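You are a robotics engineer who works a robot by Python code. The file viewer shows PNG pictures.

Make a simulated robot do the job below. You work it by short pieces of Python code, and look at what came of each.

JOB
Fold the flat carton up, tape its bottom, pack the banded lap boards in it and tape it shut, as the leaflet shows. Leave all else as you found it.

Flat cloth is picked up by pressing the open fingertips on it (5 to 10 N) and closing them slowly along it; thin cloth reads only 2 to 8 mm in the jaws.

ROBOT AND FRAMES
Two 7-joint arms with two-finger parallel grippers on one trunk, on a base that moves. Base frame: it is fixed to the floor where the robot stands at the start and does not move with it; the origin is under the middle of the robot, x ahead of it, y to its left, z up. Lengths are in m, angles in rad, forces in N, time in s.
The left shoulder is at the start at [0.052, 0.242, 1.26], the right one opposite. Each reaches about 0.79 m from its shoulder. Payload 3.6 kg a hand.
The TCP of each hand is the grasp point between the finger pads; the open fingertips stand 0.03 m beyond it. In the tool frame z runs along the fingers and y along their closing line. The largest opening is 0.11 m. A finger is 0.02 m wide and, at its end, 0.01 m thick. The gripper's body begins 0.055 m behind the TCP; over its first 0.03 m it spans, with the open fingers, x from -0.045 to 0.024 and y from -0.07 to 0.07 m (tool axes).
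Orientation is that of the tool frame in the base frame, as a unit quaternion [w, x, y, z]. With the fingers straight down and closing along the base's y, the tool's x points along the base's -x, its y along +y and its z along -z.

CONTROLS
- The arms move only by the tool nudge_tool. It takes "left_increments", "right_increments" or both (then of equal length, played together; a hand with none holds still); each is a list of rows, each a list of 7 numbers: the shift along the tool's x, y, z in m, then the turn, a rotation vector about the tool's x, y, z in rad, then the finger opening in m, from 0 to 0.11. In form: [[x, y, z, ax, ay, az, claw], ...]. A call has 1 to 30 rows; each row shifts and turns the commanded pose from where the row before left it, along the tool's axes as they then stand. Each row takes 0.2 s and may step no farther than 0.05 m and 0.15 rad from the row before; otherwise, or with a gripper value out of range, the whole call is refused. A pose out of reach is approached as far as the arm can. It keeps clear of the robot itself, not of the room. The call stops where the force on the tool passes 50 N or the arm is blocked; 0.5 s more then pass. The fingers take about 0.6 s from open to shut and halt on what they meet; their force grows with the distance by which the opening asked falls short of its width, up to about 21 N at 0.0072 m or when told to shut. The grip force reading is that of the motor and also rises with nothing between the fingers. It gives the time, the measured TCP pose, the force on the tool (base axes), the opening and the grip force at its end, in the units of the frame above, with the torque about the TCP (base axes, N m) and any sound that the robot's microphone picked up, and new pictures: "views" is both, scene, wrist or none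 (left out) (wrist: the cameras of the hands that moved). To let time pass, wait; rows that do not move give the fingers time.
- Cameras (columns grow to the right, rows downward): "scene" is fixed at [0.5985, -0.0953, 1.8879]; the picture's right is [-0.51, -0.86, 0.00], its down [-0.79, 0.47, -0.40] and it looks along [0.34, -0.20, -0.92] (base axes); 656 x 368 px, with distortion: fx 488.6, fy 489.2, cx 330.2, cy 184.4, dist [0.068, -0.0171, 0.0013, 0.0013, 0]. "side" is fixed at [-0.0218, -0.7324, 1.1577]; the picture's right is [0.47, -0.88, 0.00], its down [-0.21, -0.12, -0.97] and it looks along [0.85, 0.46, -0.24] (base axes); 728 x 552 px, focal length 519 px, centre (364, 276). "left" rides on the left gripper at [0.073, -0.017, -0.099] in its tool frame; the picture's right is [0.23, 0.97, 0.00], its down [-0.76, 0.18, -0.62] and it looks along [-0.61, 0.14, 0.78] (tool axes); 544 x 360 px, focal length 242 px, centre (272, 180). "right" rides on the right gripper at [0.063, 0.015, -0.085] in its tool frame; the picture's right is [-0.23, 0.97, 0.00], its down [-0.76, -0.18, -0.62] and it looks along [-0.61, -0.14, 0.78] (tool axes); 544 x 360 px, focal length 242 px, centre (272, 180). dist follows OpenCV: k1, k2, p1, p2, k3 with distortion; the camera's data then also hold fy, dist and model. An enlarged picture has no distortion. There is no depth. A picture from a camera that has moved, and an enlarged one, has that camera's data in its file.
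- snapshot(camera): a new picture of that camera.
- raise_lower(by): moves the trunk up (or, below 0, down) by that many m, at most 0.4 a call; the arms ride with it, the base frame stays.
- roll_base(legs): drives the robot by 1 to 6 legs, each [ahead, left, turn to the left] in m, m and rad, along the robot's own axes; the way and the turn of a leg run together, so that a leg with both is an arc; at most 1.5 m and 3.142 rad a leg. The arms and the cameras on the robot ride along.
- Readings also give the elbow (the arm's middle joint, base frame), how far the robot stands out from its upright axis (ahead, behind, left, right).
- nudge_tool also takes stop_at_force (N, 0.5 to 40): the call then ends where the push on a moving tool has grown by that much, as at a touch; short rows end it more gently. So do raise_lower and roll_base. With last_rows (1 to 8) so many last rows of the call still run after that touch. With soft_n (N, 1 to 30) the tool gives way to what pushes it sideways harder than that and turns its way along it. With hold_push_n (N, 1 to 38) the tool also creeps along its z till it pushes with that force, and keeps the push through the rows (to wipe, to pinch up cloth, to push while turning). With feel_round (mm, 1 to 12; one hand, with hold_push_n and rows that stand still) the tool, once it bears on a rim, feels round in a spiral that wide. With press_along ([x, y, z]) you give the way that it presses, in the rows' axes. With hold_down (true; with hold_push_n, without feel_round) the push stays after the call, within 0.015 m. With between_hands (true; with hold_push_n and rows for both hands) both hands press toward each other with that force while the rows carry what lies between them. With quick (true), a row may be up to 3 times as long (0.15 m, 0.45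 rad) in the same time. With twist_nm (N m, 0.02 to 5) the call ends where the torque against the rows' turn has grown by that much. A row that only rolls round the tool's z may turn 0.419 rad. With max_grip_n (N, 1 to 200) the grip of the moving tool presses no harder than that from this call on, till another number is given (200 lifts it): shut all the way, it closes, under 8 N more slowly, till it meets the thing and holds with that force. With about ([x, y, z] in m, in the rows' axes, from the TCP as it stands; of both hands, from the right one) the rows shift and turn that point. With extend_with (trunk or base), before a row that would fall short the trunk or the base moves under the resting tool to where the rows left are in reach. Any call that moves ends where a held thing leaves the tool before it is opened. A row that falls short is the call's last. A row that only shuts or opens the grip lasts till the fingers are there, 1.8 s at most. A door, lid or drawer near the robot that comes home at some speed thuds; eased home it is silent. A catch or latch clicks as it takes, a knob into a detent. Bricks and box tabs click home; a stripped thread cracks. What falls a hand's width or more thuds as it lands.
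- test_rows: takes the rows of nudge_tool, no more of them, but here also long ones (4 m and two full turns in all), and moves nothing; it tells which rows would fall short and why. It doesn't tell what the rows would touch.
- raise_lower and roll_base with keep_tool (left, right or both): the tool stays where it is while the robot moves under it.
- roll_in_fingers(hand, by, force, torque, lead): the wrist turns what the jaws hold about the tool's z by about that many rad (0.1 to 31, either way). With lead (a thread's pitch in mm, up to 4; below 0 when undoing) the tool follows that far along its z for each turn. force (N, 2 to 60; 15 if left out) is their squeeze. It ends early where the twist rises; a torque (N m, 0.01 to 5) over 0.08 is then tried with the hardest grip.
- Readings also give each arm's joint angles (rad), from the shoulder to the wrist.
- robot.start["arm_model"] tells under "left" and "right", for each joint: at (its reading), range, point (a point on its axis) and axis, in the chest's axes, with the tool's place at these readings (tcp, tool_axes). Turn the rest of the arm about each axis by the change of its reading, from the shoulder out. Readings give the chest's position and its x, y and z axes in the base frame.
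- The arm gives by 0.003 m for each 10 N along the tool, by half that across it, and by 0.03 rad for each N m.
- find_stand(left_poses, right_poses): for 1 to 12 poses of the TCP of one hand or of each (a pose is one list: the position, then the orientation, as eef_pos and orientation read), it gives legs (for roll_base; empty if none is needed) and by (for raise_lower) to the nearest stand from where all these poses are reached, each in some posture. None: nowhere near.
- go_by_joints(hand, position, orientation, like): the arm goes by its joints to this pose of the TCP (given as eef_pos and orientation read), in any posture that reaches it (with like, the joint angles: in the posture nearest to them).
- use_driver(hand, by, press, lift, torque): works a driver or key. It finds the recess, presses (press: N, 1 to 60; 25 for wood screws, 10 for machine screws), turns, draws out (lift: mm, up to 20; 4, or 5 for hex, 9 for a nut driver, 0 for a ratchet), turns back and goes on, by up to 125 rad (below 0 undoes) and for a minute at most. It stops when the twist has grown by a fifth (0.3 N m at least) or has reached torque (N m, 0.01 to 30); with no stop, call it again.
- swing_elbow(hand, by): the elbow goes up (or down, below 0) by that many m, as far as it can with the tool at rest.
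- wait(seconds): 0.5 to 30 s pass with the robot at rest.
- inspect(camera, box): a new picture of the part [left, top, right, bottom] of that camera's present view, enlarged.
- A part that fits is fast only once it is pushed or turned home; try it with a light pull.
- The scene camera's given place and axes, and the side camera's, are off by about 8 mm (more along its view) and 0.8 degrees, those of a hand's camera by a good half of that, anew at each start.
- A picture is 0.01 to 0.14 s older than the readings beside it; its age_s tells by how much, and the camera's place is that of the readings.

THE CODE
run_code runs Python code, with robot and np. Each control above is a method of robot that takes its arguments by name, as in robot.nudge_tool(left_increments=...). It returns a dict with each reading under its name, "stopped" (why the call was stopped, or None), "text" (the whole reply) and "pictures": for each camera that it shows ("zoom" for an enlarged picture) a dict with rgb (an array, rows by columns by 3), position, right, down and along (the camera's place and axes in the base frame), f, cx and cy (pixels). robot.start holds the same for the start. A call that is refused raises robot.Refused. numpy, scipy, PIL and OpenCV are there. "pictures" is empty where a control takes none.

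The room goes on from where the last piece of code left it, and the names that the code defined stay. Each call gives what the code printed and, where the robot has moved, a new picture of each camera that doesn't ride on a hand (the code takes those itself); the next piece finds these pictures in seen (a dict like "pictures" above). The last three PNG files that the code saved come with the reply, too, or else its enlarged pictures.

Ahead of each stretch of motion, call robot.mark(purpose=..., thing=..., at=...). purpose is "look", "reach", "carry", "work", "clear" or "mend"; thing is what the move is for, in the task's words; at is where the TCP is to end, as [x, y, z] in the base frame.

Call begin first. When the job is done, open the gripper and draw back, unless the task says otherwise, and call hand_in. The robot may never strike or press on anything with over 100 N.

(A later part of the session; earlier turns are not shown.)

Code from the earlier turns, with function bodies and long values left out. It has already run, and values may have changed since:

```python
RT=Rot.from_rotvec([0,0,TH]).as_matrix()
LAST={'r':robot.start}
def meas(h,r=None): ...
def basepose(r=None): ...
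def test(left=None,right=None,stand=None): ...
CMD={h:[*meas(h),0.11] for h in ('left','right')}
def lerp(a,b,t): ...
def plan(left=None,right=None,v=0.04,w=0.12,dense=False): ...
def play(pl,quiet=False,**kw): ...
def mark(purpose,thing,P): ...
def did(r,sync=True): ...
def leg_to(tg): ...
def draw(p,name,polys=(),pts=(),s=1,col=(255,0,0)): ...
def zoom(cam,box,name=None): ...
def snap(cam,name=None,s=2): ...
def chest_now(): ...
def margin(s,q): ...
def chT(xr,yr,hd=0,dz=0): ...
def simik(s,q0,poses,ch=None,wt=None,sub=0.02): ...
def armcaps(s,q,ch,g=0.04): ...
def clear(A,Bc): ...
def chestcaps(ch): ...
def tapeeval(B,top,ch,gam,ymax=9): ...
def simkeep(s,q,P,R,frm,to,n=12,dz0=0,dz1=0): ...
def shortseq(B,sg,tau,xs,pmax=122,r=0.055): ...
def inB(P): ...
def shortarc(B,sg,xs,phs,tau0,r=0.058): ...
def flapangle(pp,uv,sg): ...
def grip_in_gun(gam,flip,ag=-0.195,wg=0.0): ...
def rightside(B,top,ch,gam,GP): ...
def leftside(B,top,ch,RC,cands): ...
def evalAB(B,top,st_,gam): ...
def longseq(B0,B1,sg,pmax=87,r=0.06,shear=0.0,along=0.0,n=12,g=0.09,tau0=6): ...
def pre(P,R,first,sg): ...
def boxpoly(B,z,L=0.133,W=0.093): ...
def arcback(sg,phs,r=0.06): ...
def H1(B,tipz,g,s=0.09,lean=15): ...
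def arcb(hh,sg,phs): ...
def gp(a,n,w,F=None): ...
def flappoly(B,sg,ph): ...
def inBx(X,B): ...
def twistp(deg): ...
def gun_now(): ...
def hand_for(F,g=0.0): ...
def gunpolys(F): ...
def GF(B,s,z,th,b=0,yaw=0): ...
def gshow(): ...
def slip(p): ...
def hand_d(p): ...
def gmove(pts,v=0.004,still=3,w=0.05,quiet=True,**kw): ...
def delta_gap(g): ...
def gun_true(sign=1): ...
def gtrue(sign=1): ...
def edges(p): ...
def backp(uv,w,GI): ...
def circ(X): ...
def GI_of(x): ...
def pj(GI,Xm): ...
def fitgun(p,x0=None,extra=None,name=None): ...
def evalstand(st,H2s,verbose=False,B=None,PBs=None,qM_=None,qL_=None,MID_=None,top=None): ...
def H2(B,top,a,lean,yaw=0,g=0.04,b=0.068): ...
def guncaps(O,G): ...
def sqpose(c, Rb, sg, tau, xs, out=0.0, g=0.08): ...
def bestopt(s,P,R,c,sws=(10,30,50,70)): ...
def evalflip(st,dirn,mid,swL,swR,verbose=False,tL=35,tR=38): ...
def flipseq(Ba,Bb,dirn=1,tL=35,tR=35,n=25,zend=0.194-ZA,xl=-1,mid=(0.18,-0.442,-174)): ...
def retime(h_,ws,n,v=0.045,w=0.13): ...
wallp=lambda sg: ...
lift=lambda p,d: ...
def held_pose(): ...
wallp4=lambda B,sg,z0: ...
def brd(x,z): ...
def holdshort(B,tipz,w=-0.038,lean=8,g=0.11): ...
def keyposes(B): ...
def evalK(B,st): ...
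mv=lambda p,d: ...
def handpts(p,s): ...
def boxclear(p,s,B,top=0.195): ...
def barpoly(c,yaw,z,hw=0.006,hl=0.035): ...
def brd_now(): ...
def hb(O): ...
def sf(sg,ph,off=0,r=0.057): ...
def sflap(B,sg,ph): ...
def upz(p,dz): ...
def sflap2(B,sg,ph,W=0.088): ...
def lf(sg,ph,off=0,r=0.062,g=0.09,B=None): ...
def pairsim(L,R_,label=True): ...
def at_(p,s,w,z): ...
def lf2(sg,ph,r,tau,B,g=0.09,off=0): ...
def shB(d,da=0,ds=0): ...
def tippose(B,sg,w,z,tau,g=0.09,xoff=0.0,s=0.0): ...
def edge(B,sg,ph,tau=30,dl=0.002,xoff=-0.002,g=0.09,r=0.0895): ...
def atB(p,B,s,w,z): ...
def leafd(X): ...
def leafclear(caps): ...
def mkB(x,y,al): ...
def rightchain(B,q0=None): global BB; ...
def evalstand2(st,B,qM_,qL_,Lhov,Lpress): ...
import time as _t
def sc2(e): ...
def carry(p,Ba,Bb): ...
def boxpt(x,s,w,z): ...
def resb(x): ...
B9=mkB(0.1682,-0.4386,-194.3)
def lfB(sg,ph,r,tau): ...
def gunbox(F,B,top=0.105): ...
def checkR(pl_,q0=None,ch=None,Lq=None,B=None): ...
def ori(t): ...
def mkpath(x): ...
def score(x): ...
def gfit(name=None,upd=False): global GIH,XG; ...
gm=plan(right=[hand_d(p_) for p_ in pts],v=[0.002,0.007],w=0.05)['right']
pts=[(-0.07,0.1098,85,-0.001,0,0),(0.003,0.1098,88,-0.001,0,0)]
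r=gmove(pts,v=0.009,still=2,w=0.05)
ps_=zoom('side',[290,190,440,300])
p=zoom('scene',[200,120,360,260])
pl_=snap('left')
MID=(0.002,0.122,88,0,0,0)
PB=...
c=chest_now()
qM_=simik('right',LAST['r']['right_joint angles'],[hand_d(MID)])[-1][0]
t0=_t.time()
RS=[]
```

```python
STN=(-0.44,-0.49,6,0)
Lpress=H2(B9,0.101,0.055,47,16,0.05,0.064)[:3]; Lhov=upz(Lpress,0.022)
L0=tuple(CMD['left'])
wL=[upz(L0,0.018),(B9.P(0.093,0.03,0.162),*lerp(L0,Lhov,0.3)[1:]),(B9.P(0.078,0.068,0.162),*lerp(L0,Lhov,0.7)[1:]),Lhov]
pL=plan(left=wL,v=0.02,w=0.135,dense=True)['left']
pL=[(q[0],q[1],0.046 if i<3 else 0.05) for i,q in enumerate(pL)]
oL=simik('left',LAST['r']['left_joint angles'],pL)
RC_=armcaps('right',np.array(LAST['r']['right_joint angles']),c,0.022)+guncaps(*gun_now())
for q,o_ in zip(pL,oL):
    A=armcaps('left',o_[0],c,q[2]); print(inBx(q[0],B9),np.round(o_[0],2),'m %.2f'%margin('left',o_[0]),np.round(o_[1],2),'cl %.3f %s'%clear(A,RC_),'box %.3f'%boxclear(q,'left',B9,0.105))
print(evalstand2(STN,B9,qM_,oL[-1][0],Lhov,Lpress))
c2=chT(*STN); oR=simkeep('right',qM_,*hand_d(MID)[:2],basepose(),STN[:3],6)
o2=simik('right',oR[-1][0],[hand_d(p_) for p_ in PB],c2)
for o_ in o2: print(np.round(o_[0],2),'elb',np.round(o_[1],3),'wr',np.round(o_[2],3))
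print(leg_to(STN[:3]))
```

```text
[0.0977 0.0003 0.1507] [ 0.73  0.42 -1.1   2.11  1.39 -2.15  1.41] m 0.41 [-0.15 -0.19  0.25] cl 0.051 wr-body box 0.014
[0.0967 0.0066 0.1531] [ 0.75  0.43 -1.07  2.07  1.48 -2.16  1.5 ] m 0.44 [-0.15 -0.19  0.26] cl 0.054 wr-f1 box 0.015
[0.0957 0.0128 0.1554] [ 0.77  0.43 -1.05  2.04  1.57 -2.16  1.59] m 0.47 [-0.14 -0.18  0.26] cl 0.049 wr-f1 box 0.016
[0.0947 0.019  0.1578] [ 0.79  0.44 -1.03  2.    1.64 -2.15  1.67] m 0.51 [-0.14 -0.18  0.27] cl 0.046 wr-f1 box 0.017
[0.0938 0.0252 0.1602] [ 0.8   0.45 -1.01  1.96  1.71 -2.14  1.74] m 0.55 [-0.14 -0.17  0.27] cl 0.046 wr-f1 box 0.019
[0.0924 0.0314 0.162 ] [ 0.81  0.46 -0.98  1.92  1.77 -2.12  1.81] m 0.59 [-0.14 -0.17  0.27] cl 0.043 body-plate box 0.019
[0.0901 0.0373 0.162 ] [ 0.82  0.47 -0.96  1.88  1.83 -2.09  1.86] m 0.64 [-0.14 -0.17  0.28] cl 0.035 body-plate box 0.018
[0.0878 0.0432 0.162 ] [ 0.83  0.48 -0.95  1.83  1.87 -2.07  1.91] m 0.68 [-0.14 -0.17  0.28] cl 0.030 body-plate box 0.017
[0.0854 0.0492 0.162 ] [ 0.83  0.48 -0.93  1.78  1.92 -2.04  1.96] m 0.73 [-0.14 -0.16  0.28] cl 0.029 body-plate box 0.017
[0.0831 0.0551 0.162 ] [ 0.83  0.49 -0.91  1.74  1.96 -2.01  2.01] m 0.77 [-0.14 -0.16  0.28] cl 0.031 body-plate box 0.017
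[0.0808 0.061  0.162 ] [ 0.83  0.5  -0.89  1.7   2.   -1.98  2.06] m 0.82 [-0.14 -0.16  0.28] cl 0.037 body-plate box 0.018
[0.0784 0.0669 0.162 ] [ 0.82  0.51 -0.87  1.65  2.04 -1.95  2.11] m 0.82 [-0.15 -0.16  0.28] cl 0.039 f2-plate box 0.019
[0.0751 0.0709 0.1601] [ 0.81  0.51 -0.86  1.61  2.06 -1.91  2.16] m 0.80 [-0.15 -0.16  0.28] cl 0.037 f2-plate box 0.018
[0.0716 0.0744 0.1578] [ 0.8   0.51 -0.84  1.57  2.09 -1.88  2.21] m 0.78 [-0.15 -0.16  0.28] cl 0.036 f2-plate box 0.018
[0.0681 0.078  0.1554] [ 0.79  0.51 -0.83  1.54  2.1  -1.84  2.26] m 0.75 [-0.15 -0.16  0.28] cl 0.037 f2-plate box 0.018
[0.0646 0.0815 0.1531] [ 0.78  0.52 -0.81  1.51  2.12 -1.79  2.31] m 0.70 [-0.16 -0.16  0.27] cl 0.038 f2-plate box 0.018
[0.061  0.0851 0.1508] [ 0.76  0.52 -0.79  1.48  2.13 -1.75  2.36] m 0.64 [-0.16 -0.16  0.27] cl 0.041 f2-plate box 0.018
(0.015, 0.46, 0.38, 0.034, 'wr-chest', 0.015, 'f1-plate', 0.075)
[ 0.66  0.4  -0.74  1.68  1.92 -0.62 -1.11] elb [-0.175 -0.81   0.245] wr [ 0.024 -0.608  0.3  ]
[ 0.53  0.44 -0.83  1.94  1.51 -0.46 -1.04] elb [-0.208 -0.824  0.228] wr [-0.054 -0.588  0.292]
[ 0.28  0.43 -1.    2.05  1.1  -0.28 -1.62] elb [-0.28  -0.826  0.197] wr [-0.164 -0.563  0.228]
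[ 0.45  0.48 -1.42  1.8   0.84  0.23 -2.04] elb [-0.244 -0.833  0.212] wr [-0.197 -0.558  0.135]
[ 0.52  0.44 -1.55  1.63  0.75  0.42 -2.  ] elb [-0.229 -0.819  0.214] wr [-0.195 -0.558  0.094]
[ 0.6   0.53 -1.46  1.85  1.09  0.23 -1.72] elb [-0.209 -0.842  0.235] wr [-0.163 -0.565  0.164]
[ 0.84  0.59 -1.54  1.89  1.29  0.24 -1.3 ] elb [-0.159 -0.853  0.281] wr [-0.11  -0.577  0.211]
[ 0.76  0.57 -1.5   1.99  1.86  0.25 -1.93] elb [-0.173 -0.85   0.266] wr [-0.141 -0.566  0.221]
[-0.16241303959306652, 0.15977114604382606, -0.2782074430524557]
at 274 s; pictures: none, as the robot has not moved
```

```python
Rc=tuple(CMD['right']); Rm=hand_d((0.001,0.1225,88,-0.001,0,0))
pR=[Rc]*(len(pL)-4)+[lerp(Rc,Rm,t) for t in (0.25,0.5,0.75,1.0)]
mark('reach','carton, to steady it for the near half of the tape',Lhov[0])
r=play({'left':pL,'right':pR}); gshow()
ps_=zoom('side',[290,190,440,300]); draw(ps_,'b.png',gunpolys(gun_now())[:2],s=1.5)
```

```text
t 278.4 stopped None
L P [ 0.1297 -0.3396  0.1498] dcmd [ 0.3 -1.5  1. ] [-0.   0.1  0.1] F [ 0.9 -0.   0.7] T [0.01 0.   0.  ] gap 0.05 0.0
   q [ 0.77  0.53 -0.81  1.48  2.14 -1.73  2.35] elb [-0.16 -0.16  0.27]
R P [ 0.1891 -0.4542  0.3151] dcmd [-2.7  0.2 -3. ] [ 0.2 -0.2  0.2] F [ 0.   0.  -4.2] T [ 0.02  0.08 -0.04] gap 0.0221 21.1
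   q [ 0.32  0.42 -0.55  2.14  1.02 -0.6  -0.17] elb [ 0.02 -0.88  0.2 ]
base [-0.2445 -0.6055 21.9401] out [0.553, 0.319, 0.459, 0.428] chest [-0.213 -0.586  0.481] ["left joints allow a turn about the tool's z of: [5.76, -0.698]", "right joints allow a turn about the tool's z of: [2.967, -5.934]"]
roller [-0.0011 -0.0013  0.1255] th 88.2 F(u,w,z) [ 0.   0.  -4.2]  Tw 0.08 Tu 0.00 gap 0.0221
at 278 s; pictures: scene, side, b.png
```

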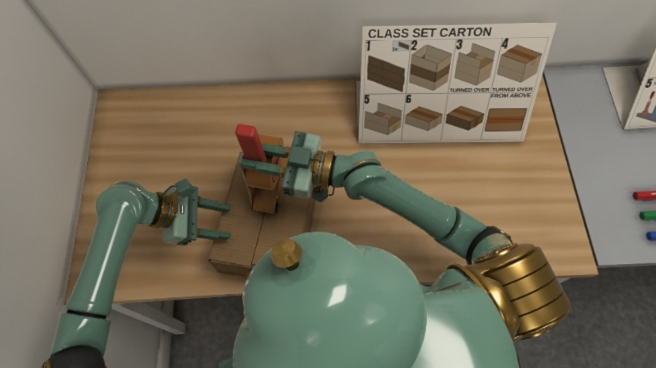

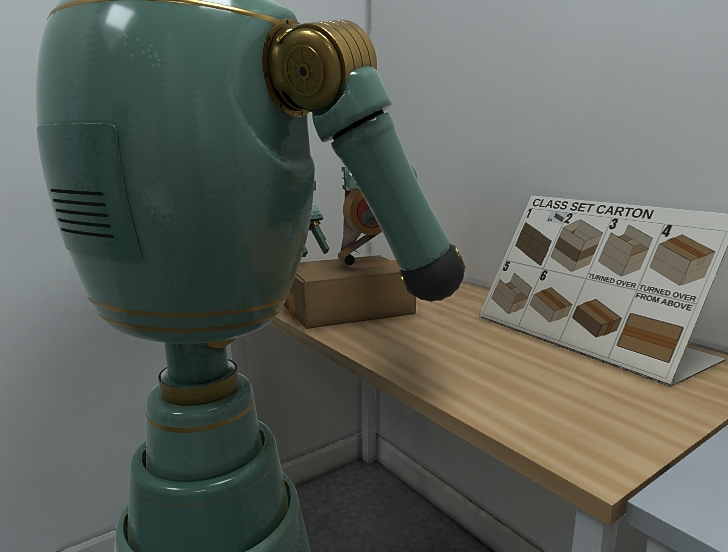

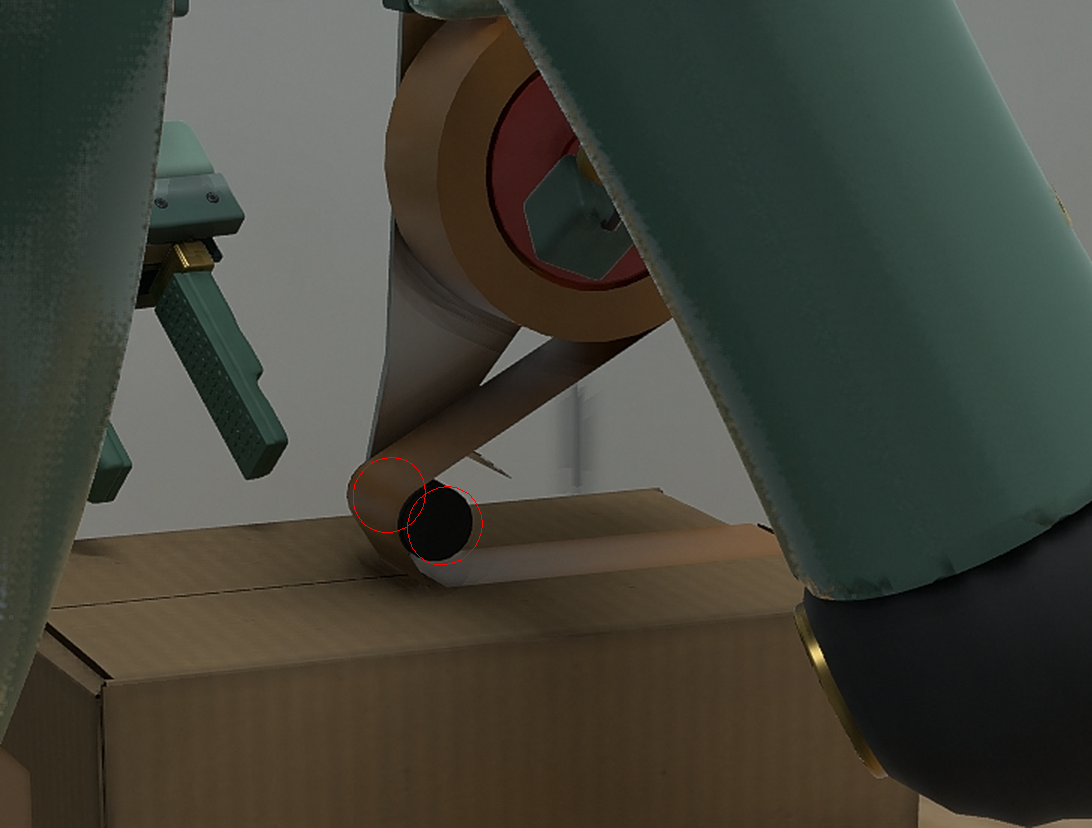

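```python
mark('work','tape along the top seam of the carton',meas('right')[0])
r=robot.roll_base(legs=[leg_to(STN[:3])],keep_tool='both'); did(r); gshow()
F=gfit()
pols=[boxpoly(B9,0.104,0.131,0.091)]
ps_=zoom('side',[260,190,440,340]); draw(ps_,'b.png',gunpolys(gun_now())[:2]+pols,s=1.5)
p=zoom('scene',[180,120,360,290]); draw(p,'c.png',gunpolys(gun_now())[:2]+pols,s=1.5)
pl_=snap('left'); draw(pl_,'a.png',gunpolys(gun_now())[:2]+pols,s=2)
```

```text
t 283.7 stopped None
L P [ 0.1315 -0.3423  0.1492] dcmd [0. 0. 0.] [0. 0. 0.] F [-0.3 -0.8 -1. ] T [-0.03 -0.03  0.  ] gap 0.05 0.1
   q [ 1.03  0.23 -0.74  0.81  2.   -1.62  2.2 ] elb [-0.16 -0.16  0.31]
R P [ 0.1884 -0.4551  0.3136] dcmd [0. 0. 0.] [0. 0. 0.] F [-0.7 -0.7 -3.3] T [-0.03  0.05 -0.02] gap 0.0221 20.8
   q [ 0.89  0.26 -0.57  1.16  2.23 -0.98 -1.09] elb [-0.12 -0.76  0.29]
base [-0.4409 -0.4851  5.5535] out [0.661, 0.297, 0.369, 0.382] chest [-0.406 -0.48   0.481] []
roller [-0.0008 -0.002   0.124 ] th 88.2 F(u,w,z) [ 0.49 -0.81 -3.3 ]  Tw 0.05 Tu 0.04 gap 0.0221 
delta 0.0 slip x -3.4 z 2.2 roty 0.09  cost 47
  seen roller [-0.0009 -0.0021  0.1239] th 88.1 GI [0.1886 0.0303 0.0092]
at 284 s; pictures: scene, side, b.png, c.png, a.png
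```

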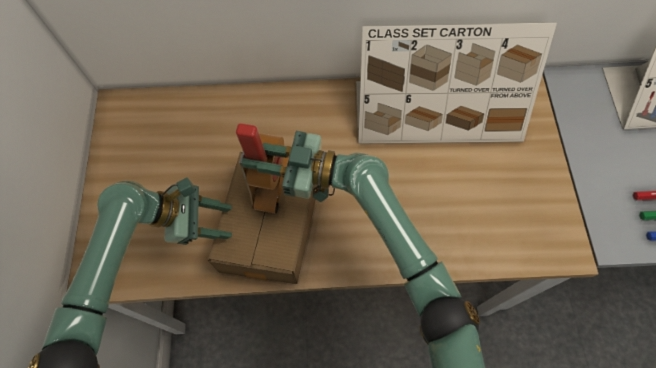

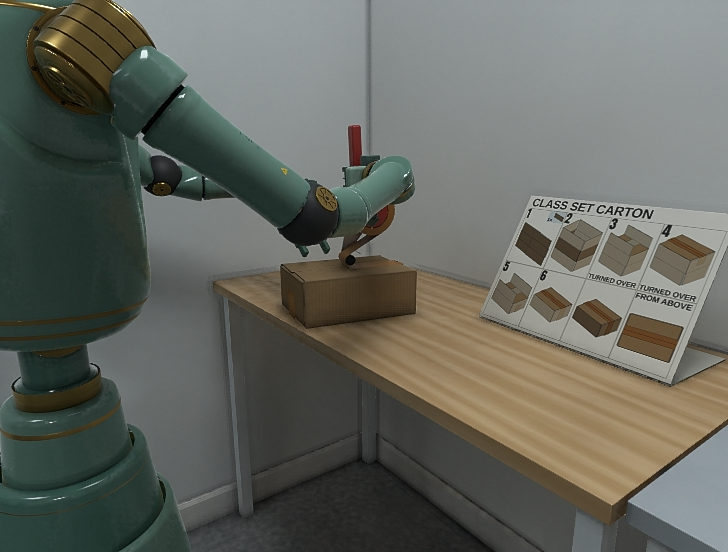

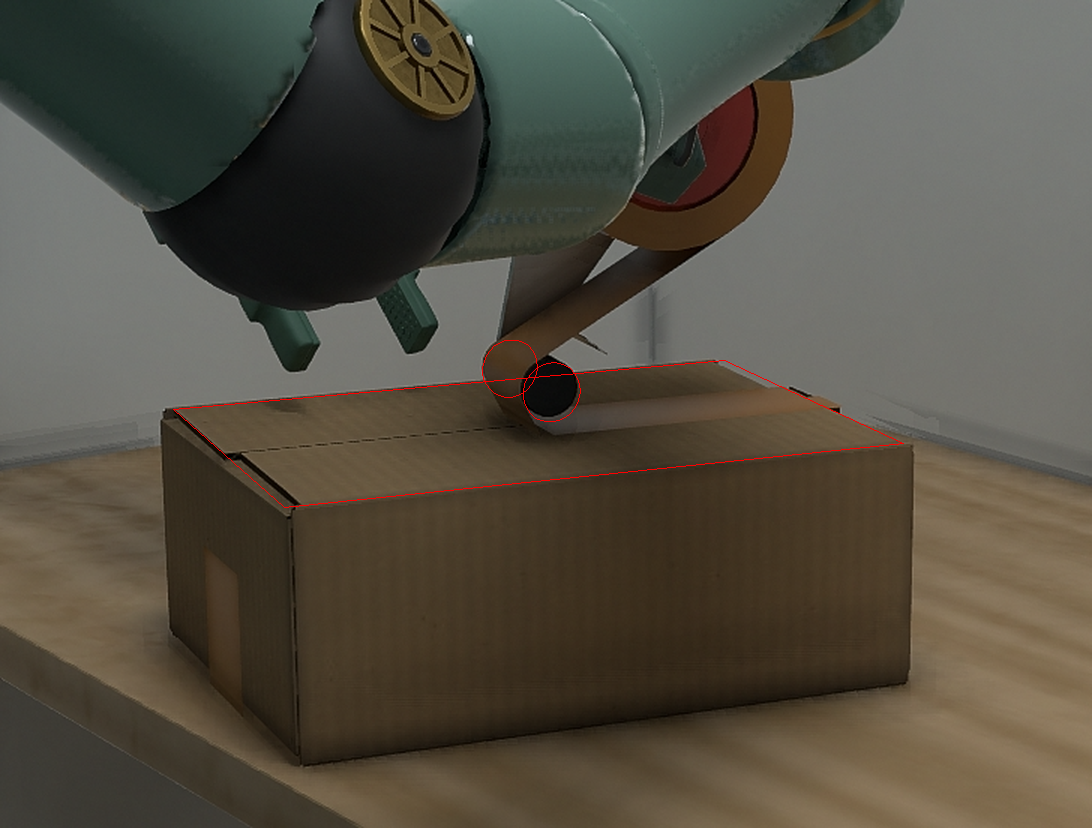

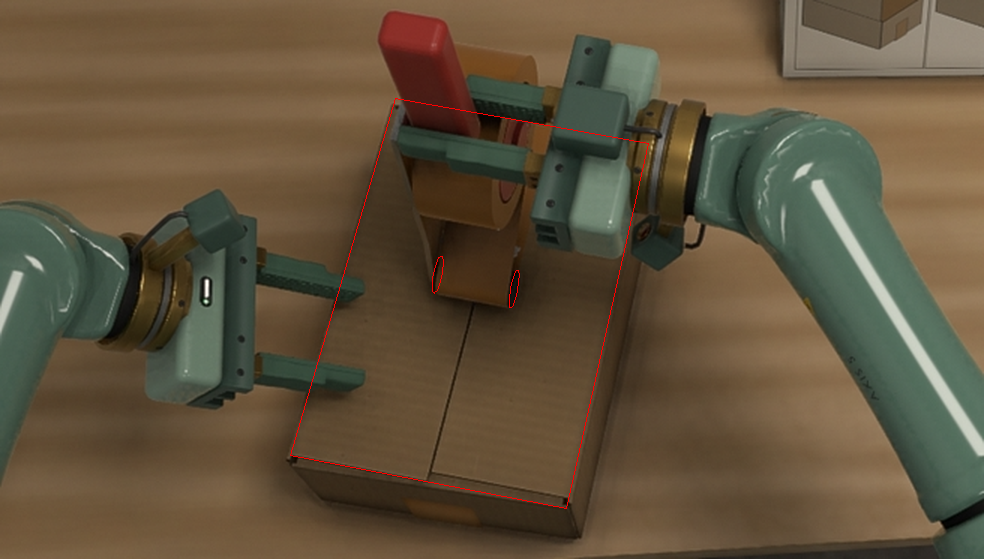

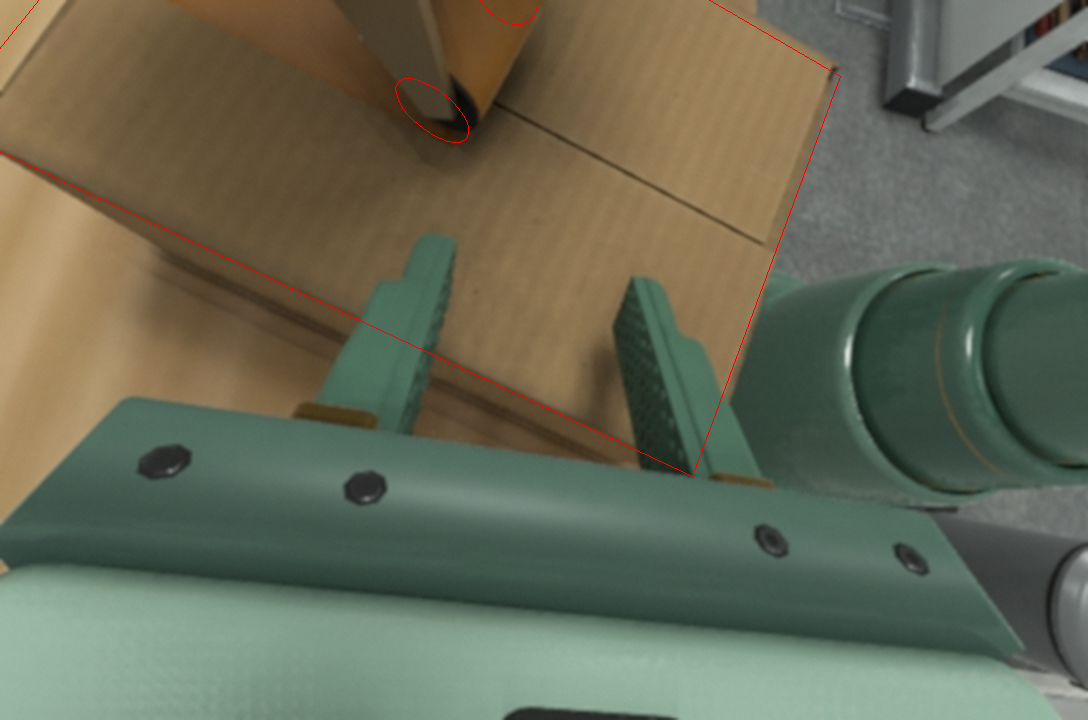

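```python
c=chest_now()
tp_=plan(right=[hand_d(p_) for p_ in [(-0.003,0.11,86,-0.001,0,0)]+PB],v=0.03,w=0.13,dense=True)['right']
t=test(right=tp_[:30]); print(len(tp_))
Lpress=H2(B9,0.0995,0.055,47,16,0.05,0.064)[:3]
wL=[upz(Lpress,0.008),upz(Lpress,0.003),Lpress,Lpress,Lpress]
wR=[hand_d(p_) for p_ in [(-0.002,0.118,87,-0.001,0,0),(-0.003,0.1135,86,-0.001,0,0),(-0.002,0.1095,85,-0.001,0,0),(0.003,0.1095,85,-0.001,0,0),(0.01,0.1095,84,-0.001,0,0)]]
if 'every row' in t:
    mark('work','tape along the top seam of the carton',wR[-1][0])
    r=play({'left':wL+[Lpress]*2,'right':wR+[wR[-1]]*2}); gshow()
```

```text
every row is in reach
25
t 285.2 stopped None
L P [ 0.1307 -0.3419  0.1327] dcmd [-0.6  0.9 -5.4] [0.5 0.1 0.2] F [-0.5  0.2  8.4] T [-0.17 -0.02  0.01] gap 0.05 0.1
   q [ 1.02  0.2  -0.73  0.72  1.99 -1.61  2.12] elb [-0.16 -0.17  0.31]
R P [ 0.1649 -0.4488  0.3064] dcmd [-0.2  0.3 -6.2] [-0.1  0.3  0.5] F [1.2 0.8 7. ] T [-0.02  0.04  0.02] gap 0.0221 21.3
   q [ 0.81  0.28 -0.56  1.27  2.17 -0.93 -1.14] elb [-0.14 -0.77  0.27]
base [-0.4408 -0.485   5.5535] out [0.649, 0.297, 0.359, 0.386] chest [-0.408 -0.481  0.481] ["left joints allow a turn about the tool's z of: [5.061, -0.873]", "right joints allow a turn about the tool's z of: [4.538, -1.92]", 'heard: rip']
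roller [ 0.0087 -0.0005  0.1157] th 83.7 F(u,w,z) [-0.5   0.39  7.27] mean Tw 0.03 Tu 0.03 gap 0.0221
at 285 s; pictures: scene, side
```

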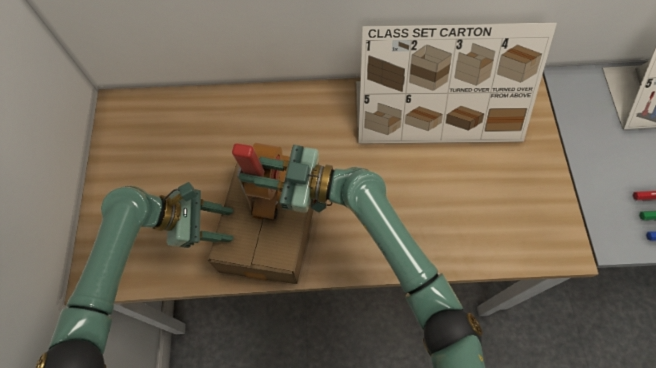

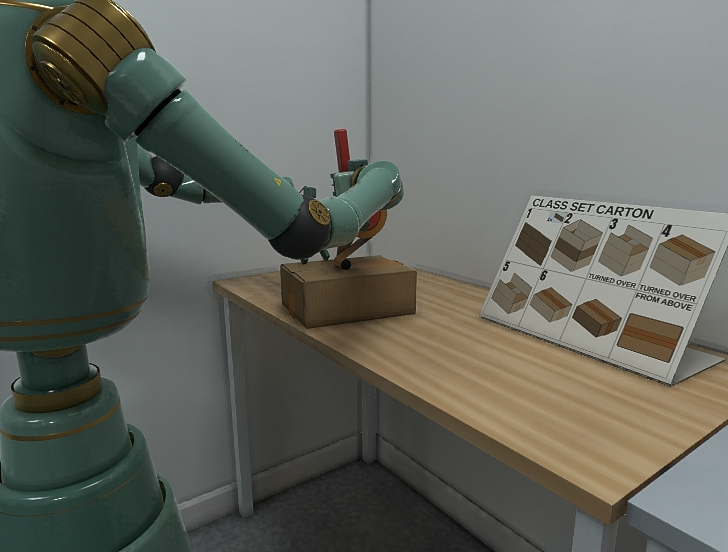

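```python
pts=[(0.07,0.1098,77,-0.001,0,0),(0.124,0.1098,67,-0.001,0,0)]
gm=plan(right=[hand_d(p_) for p_ in pts],v=0.011,w=0.05,dense=True)['right']; gm+= [gm[-1]]*2
Lp2=upz(Lpress,-0.002)
mark('work','tape along the top seam of the carton',gm[-1][0])
r=play({'right':gm,'left':[Lp2]*len(gm)}); gshow()
F=gfit()
pols=[boxpoly(B9,0.104,0.131,0.091)]
ps_=zoom('side',[260,220,380,340]); draw(ps_,'b.png',gunpolys(gun_now())[:2]+pols,s=1.5)
p=zoom('scene',[190,130,340,295]); draw(p,'c.png',[],s=2)
pl_=snap('left'); draw(pl_,'a.png',gunpolys(gun_now())[:2]+pols,s=2)
```

```text
t 289.0 stopped None
L P [ 0.1303 -0.3413  0.1326] dcmd [-0.2  0.3 -7.3] [0.8 0.1 0.2] F [ 0.   0.6 12. ] T [-0.2  -0.01  0.02] gap 0.05 0.1
   q [ 1.02  0.2  -0.73  0.71  2.   -1.61  2.11] elb [-0.16 -0.17  0.31]
R P [-0.0011 -0.4065  0.2998] dcmd [ 0.9 -0.  -5. ] [-0.   1.1  0.3] F [1.1 0.1 5.5] T [-0.23 -0.45  0.01] gap 0.0221 20.9
   q [ 0.49  0.4  -0.72  1.96  1.54 -0.58 -1.  ] elb [-0.22 -0.81  0.22]
base [-0.4408 -0.485   5.5535] out [0.649, 0.297, 0.358, 0.42] chest [-0.408 -0.481  0.481] ["left joints allow a turn about the tool's z of: [5.061, -0.873]", "right joints allow a turn about the tool's z of: [4.014, -1.92]", 'heard: rip, rip, rip']
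roller [ 0.1213 -0.0004  0.1158] th 65.9 F(u,w,z) [-1.04 -0.35  5.92] mean Tw -0.49 Tu 0.11 gap 0.0221 
delta 0.3 slip x -3.4 z 2.3 roty 0.19  cost 50
  seen roller [ 0.1202 -0.0007  0.116 ] th 65.6 GI [0.1888 0.0292 0.009 ]
at 289 s; pictures: scene, side, b.png, c.png, a.png
```

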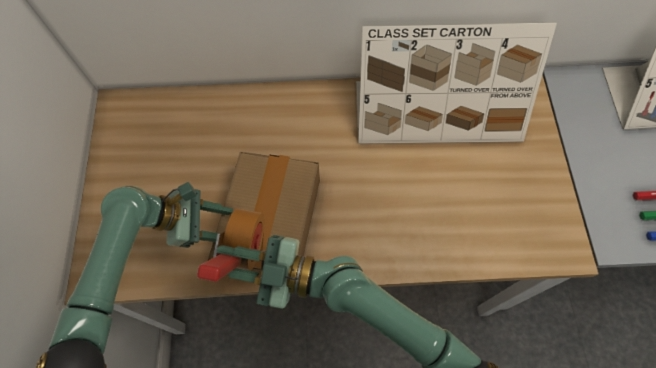

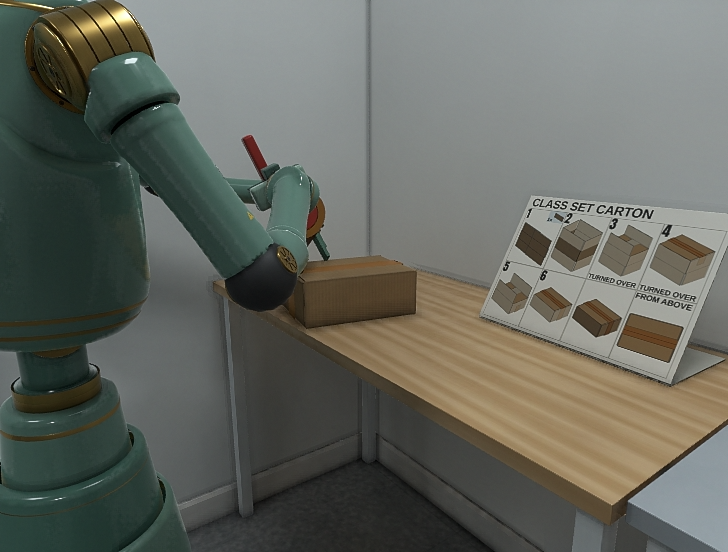

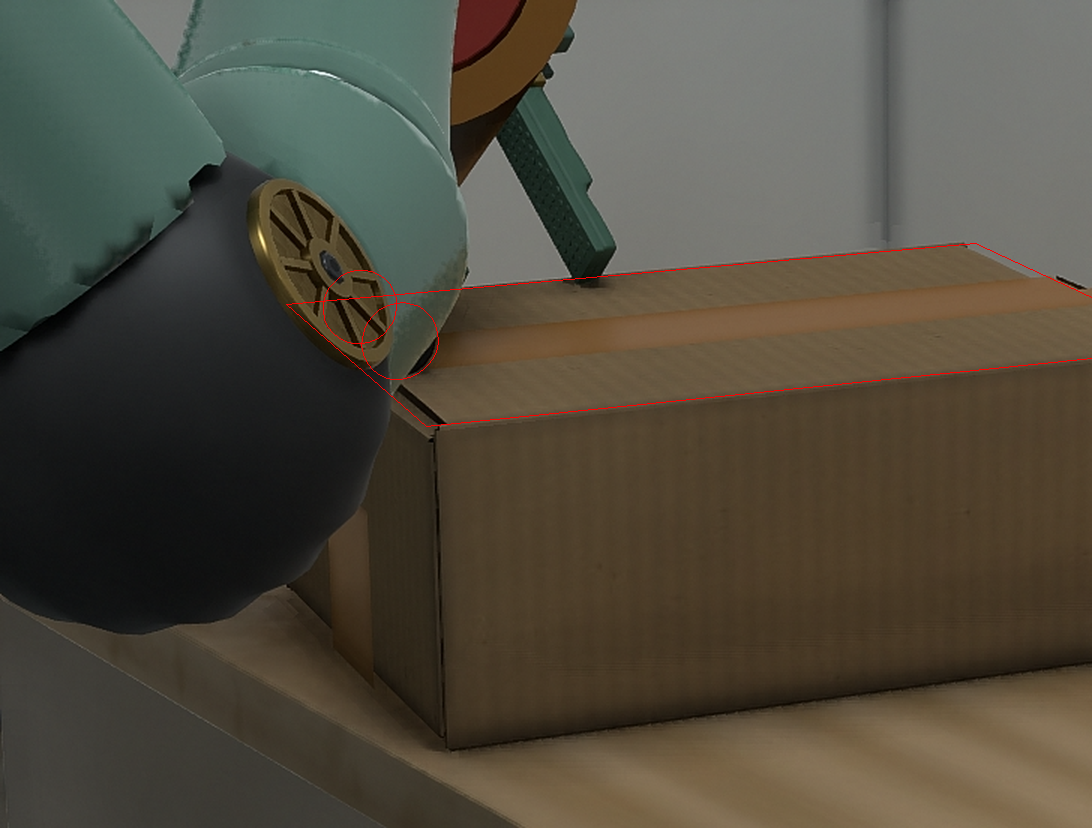

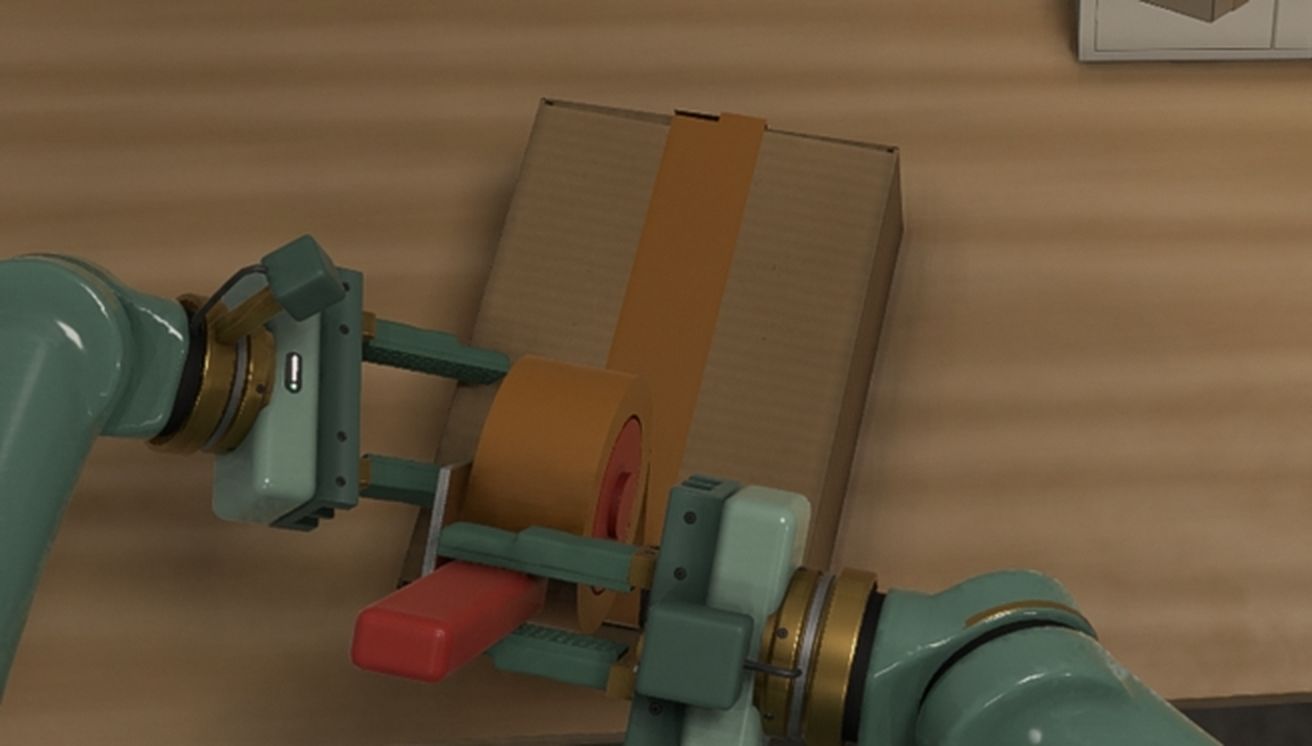

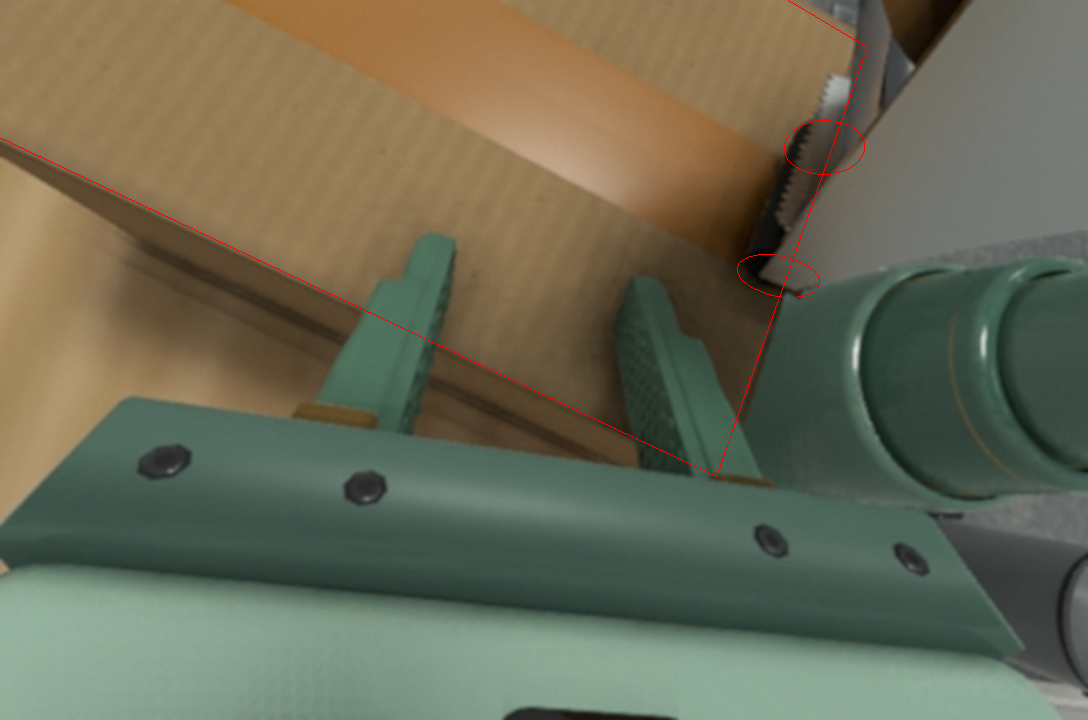

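```python
pts=[(0.131,0.1115,61,-0.001,0,0),(0.139,0.1135,47,-0.001,0.5,0),(0.1445,0.110,31,-0.001,1,0),(0.1475,0.102,15,-0.001,1.5,0),(0.1472,0.096,4,-0.001,2,0)]
gm=plan(right=[hand_d(p_) for p_ in pts],v=0.018,w=0.09,dense=True)['right']; gm+=[gm[-1]]*2
o=checkR(gm[::3])
mark('work','tape over the near edge of the carton',gm[-1][0])
r=play({'right':gm}); gshow()
F=gfit()
pols=[boxpoly(B9,0.104,0.131,0.091)]
ps_=zoom('side',[230,220,350,340]); draw(ps_,'b.png',gunpolys(gun_now())[:2]+pols,s=1.5)
p=zoom('scene',[200,235,300,315]); draw(p,'c.png',gunpolys(gun_now())[:2]+pols,s=1.5)
pl_=snap('left'); draw(pl_,'a.png',gunpolys(gun_now())[:2]+pols,s=2)
```

```text
[-0.017 -0.402  0.292] [ 0.45  0.4  -0.74  1.98  1.48 -0.57 -1.03] m 0.53 e0.000 roller [ 0.043 -0.408  0.111] leaf 0.414 roller box -0.009 roller zmin 0.096 L 0.032 ch 0.149
[-0.064 -0.391  0.275] [ 0.34  0.39 -0.79  2.07  1.31 -0.52 -1.21] m 0.44 e0.000 roller [ 0.035 -0.406  0.112] leaf 0.422 roller box -0.006 roller zmin 0.097 L 0.039 ch 0.103
[-0.104 -0.382  0.244] [ 0.26  0.42 -0.89  2.08  1.22 -0.4  -1.53] m 0.43 e0.000 roller [ 0.031 -0.405  0.11 ] leaf 0.426 roller box -0.004 roller zmin 0.095 L 0.044 ch 0.067
[-0.134 -0.376  0.202] [ 0.29  0.48 -1.08  2.02  1.21 -0.17 -1.92] m 0.50 e0.000 roller [ 0.028 -0.404  0.105] leaf 0.427 roller box -0.003 roller zmin 0.090 L 0.048 ch 0.044
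[-0.154 -0.373  0.155] [ 0.47  0.52 -1.4   1.89  1.09  0.18 -2.14] m 0.62 e0.000 roller [ 0.026 -0.403  0.098] leaf 0.427 roller box -0.001 roller zmin 0.083 L 0.052 ch 0.034
[-0.159 -0.373  0.138] [ 0.49  0.51 -1.47  1.83  1.    0.26 -2.17] m 0.68 e0.000 roller [ 0.025 -0.403  0.096] leaf 0.427 roller box -0.000 roller zmin 0.081 L 0.053 ch 0.034
t 292.8 stopped None
L P [ 0.1306 -0.3412  0.1326] dcmd [-0.6  0.1 -7.3] [0.9 0.1 0.1] F [ 0.3 -0.3 12.9] T [-0.2  -0.04  0.  ] gap 0.05 0.1
   q [ 1.02  0.2  -0.73  0.71  2.   -1.61  2.11] elb [-0.16 -0.17  0.31]
R P [-0.1573 -0.3722  0.139 ] dcmd [-1.3 -0.6 -0.9] [-0.1 -0.3  0.1] F [ 0.  -0.3 -4.1] T [ 0.03  0.28 -0.01] gap 0.0221 21.0
   q [ 0.45  0.51 -1.41  1.84  0.88  0.22 -2.05] elb [-0.24 -0.83  0.21]
base [-0.4408 -0.485   5.5535] out [0.65, 0.297, 0.358, 0.43] chest [-0.407 -0.481  0.481] ["right joints allow a turn about the tool's z of: [5.585, -2.793]"]
roller [ 0.1463 -0.0004  0.0958] th 4.4 F(u,w,z) [ 0.19 -0.08 -4.25] mean Tw 0.28 Tu 0.04 gap 0.0221 
delta -0.0 slip x -3.3 z 1.8 roty -0.36  cost 67
  seen roller [0.1463 0.0006 0.0957] th 4.4 GI [0.1886 0.0304 0.0103]
at 293 s; pictures: scene, side, b.png, c.png, a.png
```

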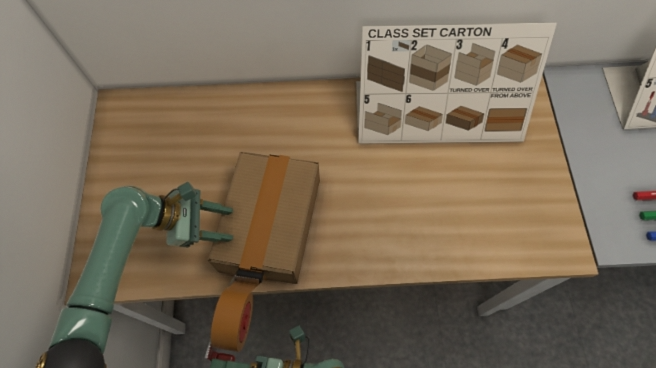

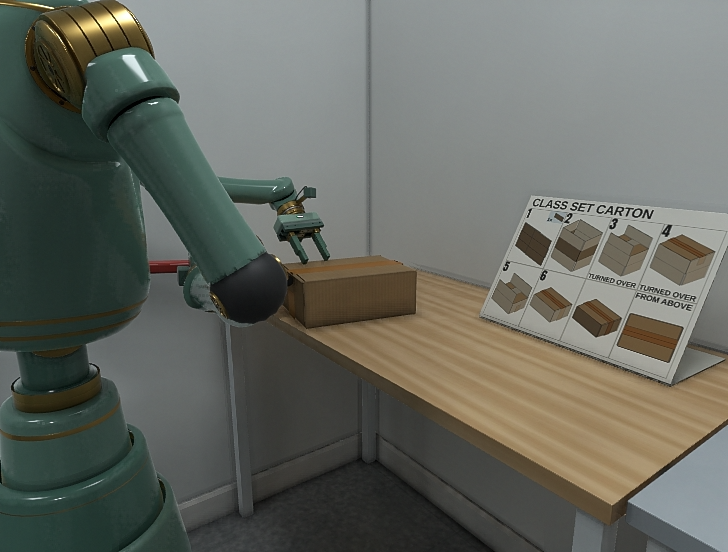

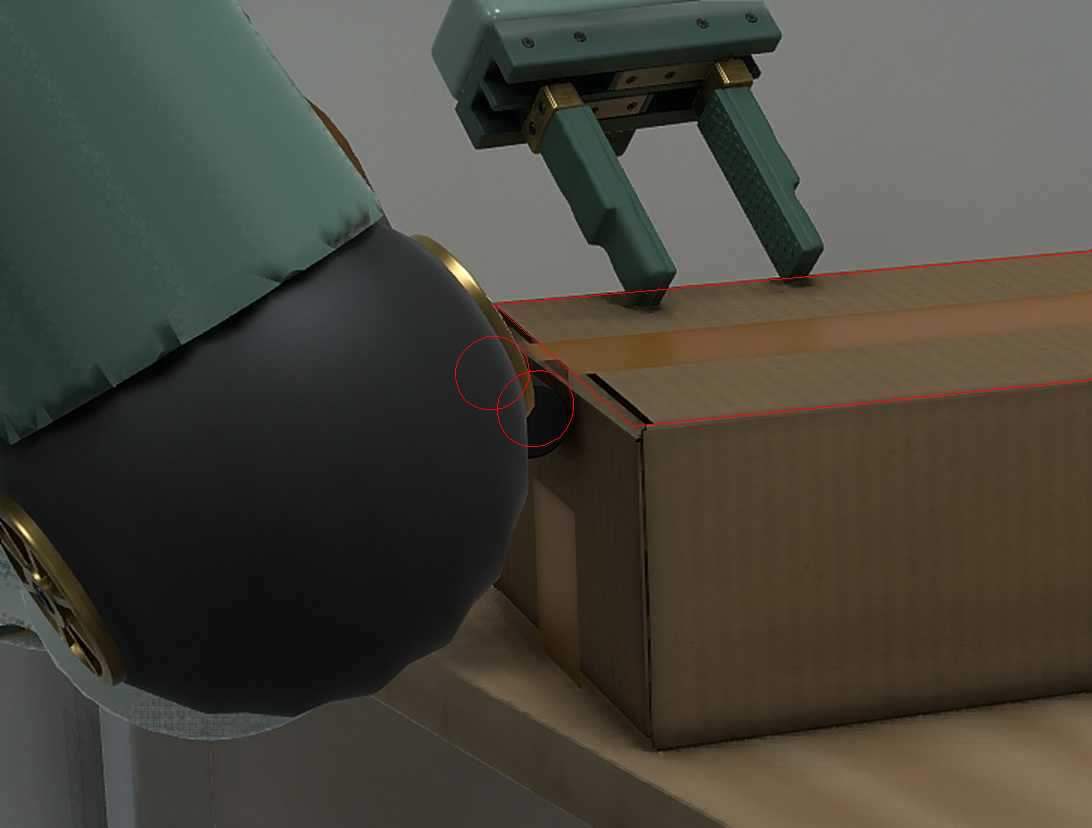

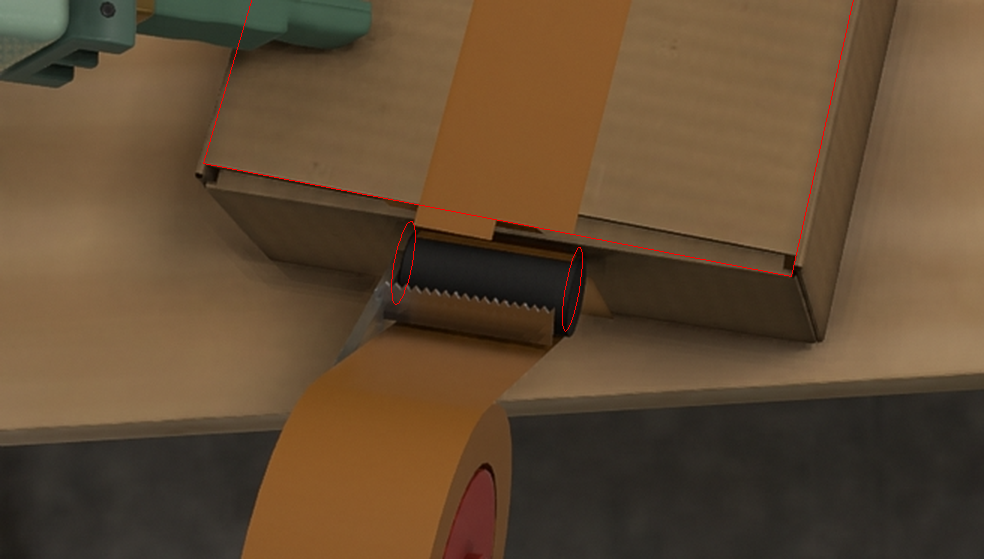

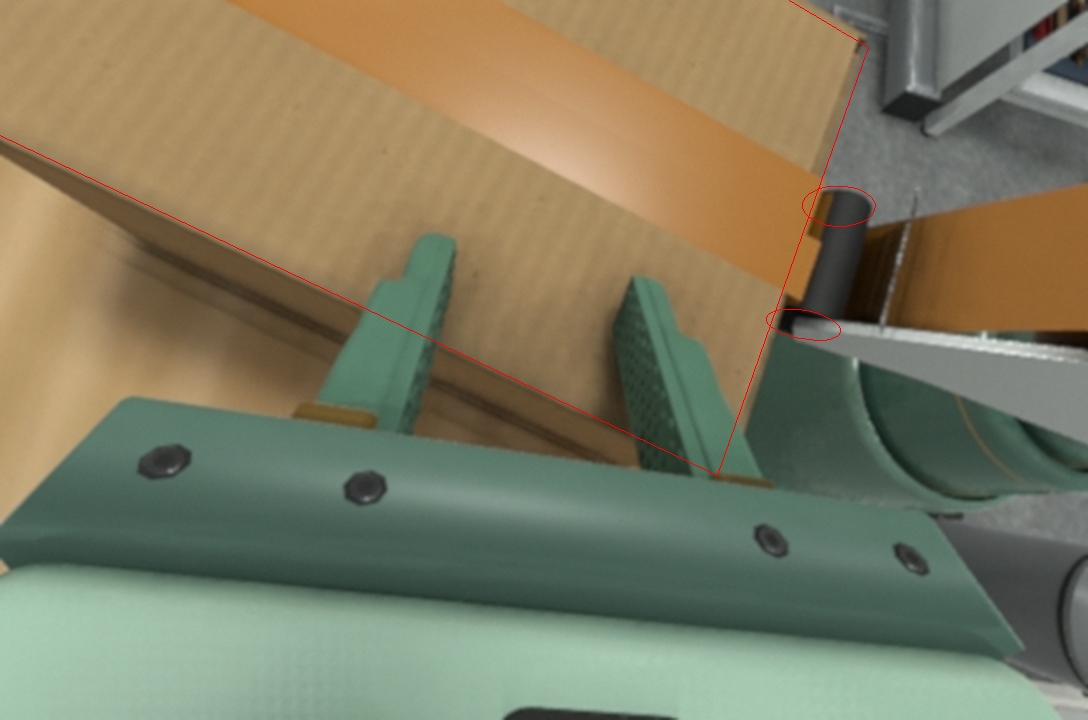

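```python
pts=[(0.1405,0.095,3,-0.001,2,0)]
mark('work','tape on the near wall of the carton',hand_d(pts[-1])[0])
r=gmove(pts,v=0.0025,still=2,w=0.05)
p=zoom('scene',[200,235,300,315]); draw(p,'c.png',pols,s=1.5)
```

```text
t 293.9 None
roller [ 0.1454 -0.0015  0.0932] th 3.9 F(u,w,z) [ 8.25 -0.59 -3.52] mean Tw 0.51 Tu 0.04 gap 0.0221 
  left F(u,w,z) [ 0.1  0.1 11.4] qR [ 0.48  0.51 -1.44  1.82  0.86  0.25 -2.03]
heard: rip
at 294 s; pictures: scene, side, c.png
```

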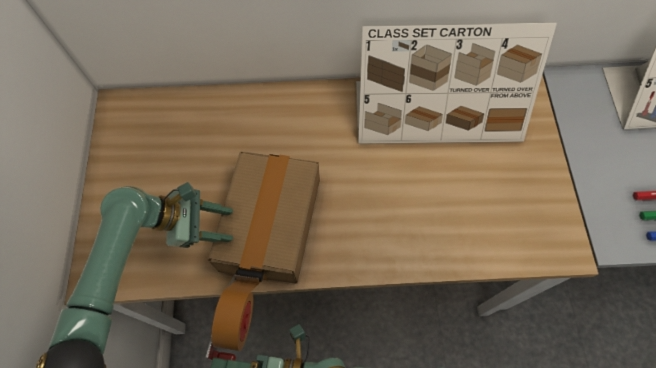

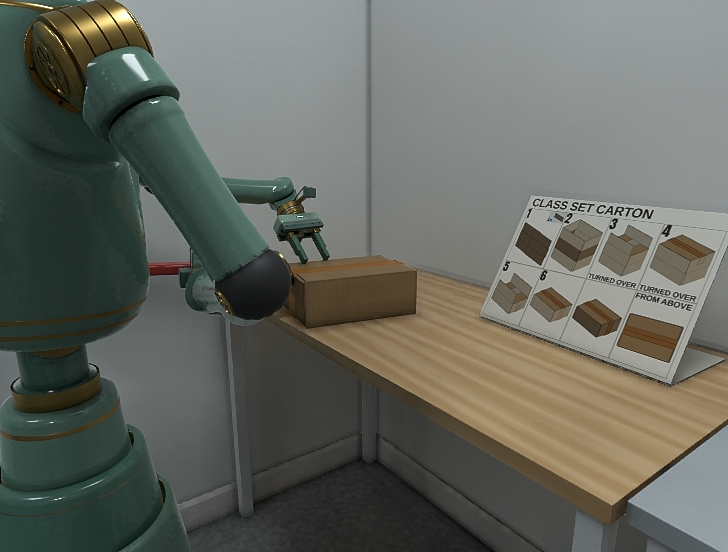

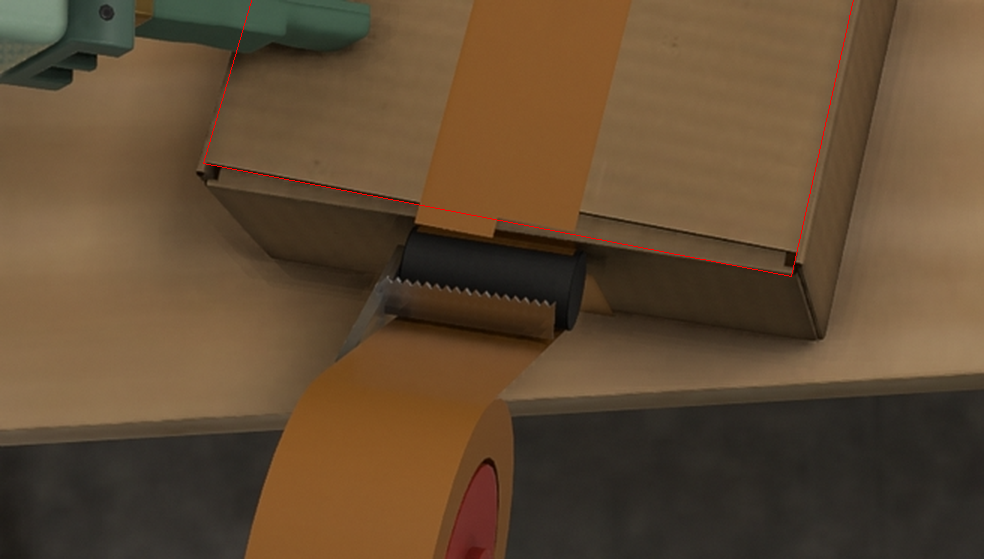

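```python
pts=[(0.1408,0.088,3,-0.001,2,0),(0.1406,0.055,3,-0.001,2,0)]
mark('work','tape on the near wall of the carton',hand_d(pts[-1])[0])
r=gmove(pts,v=0.0055,still=2,w=0.05)
F=gfit()
p=zoom('scene',[200,235,300,315]); draw(p,'c.png',pols,s=1.5)
ps_=zoom('side',[250,240,340,340]); draw(ps_,'b.png',gunpolys(gun_now())[:2],s=1.5)
```

```text
t 296.0 None
roller [0.1437 0.0013 0.0549] th 3.7 F(u,w,z) [ 7.22 -0.03 -3.79] mean Tw 0.52 Tu 0.05 gap 0.0221 
  left F(u,w,z) [-0.1 -0.7 12.1] qR [ 0.54  0.46 -1.58  1.65  0.76  0.44 -2.  ]
heard: rip, snap, rip
delta -0.2 slip x -3.3 z 1.7 roty -0.27  cost 65
  seen roller [0.1437 0.0019 0.0543] th 3.8 GI [0.1885 0.0309 0.0099]
at 296 s; pictures: scene, side, c.png, b.png
```

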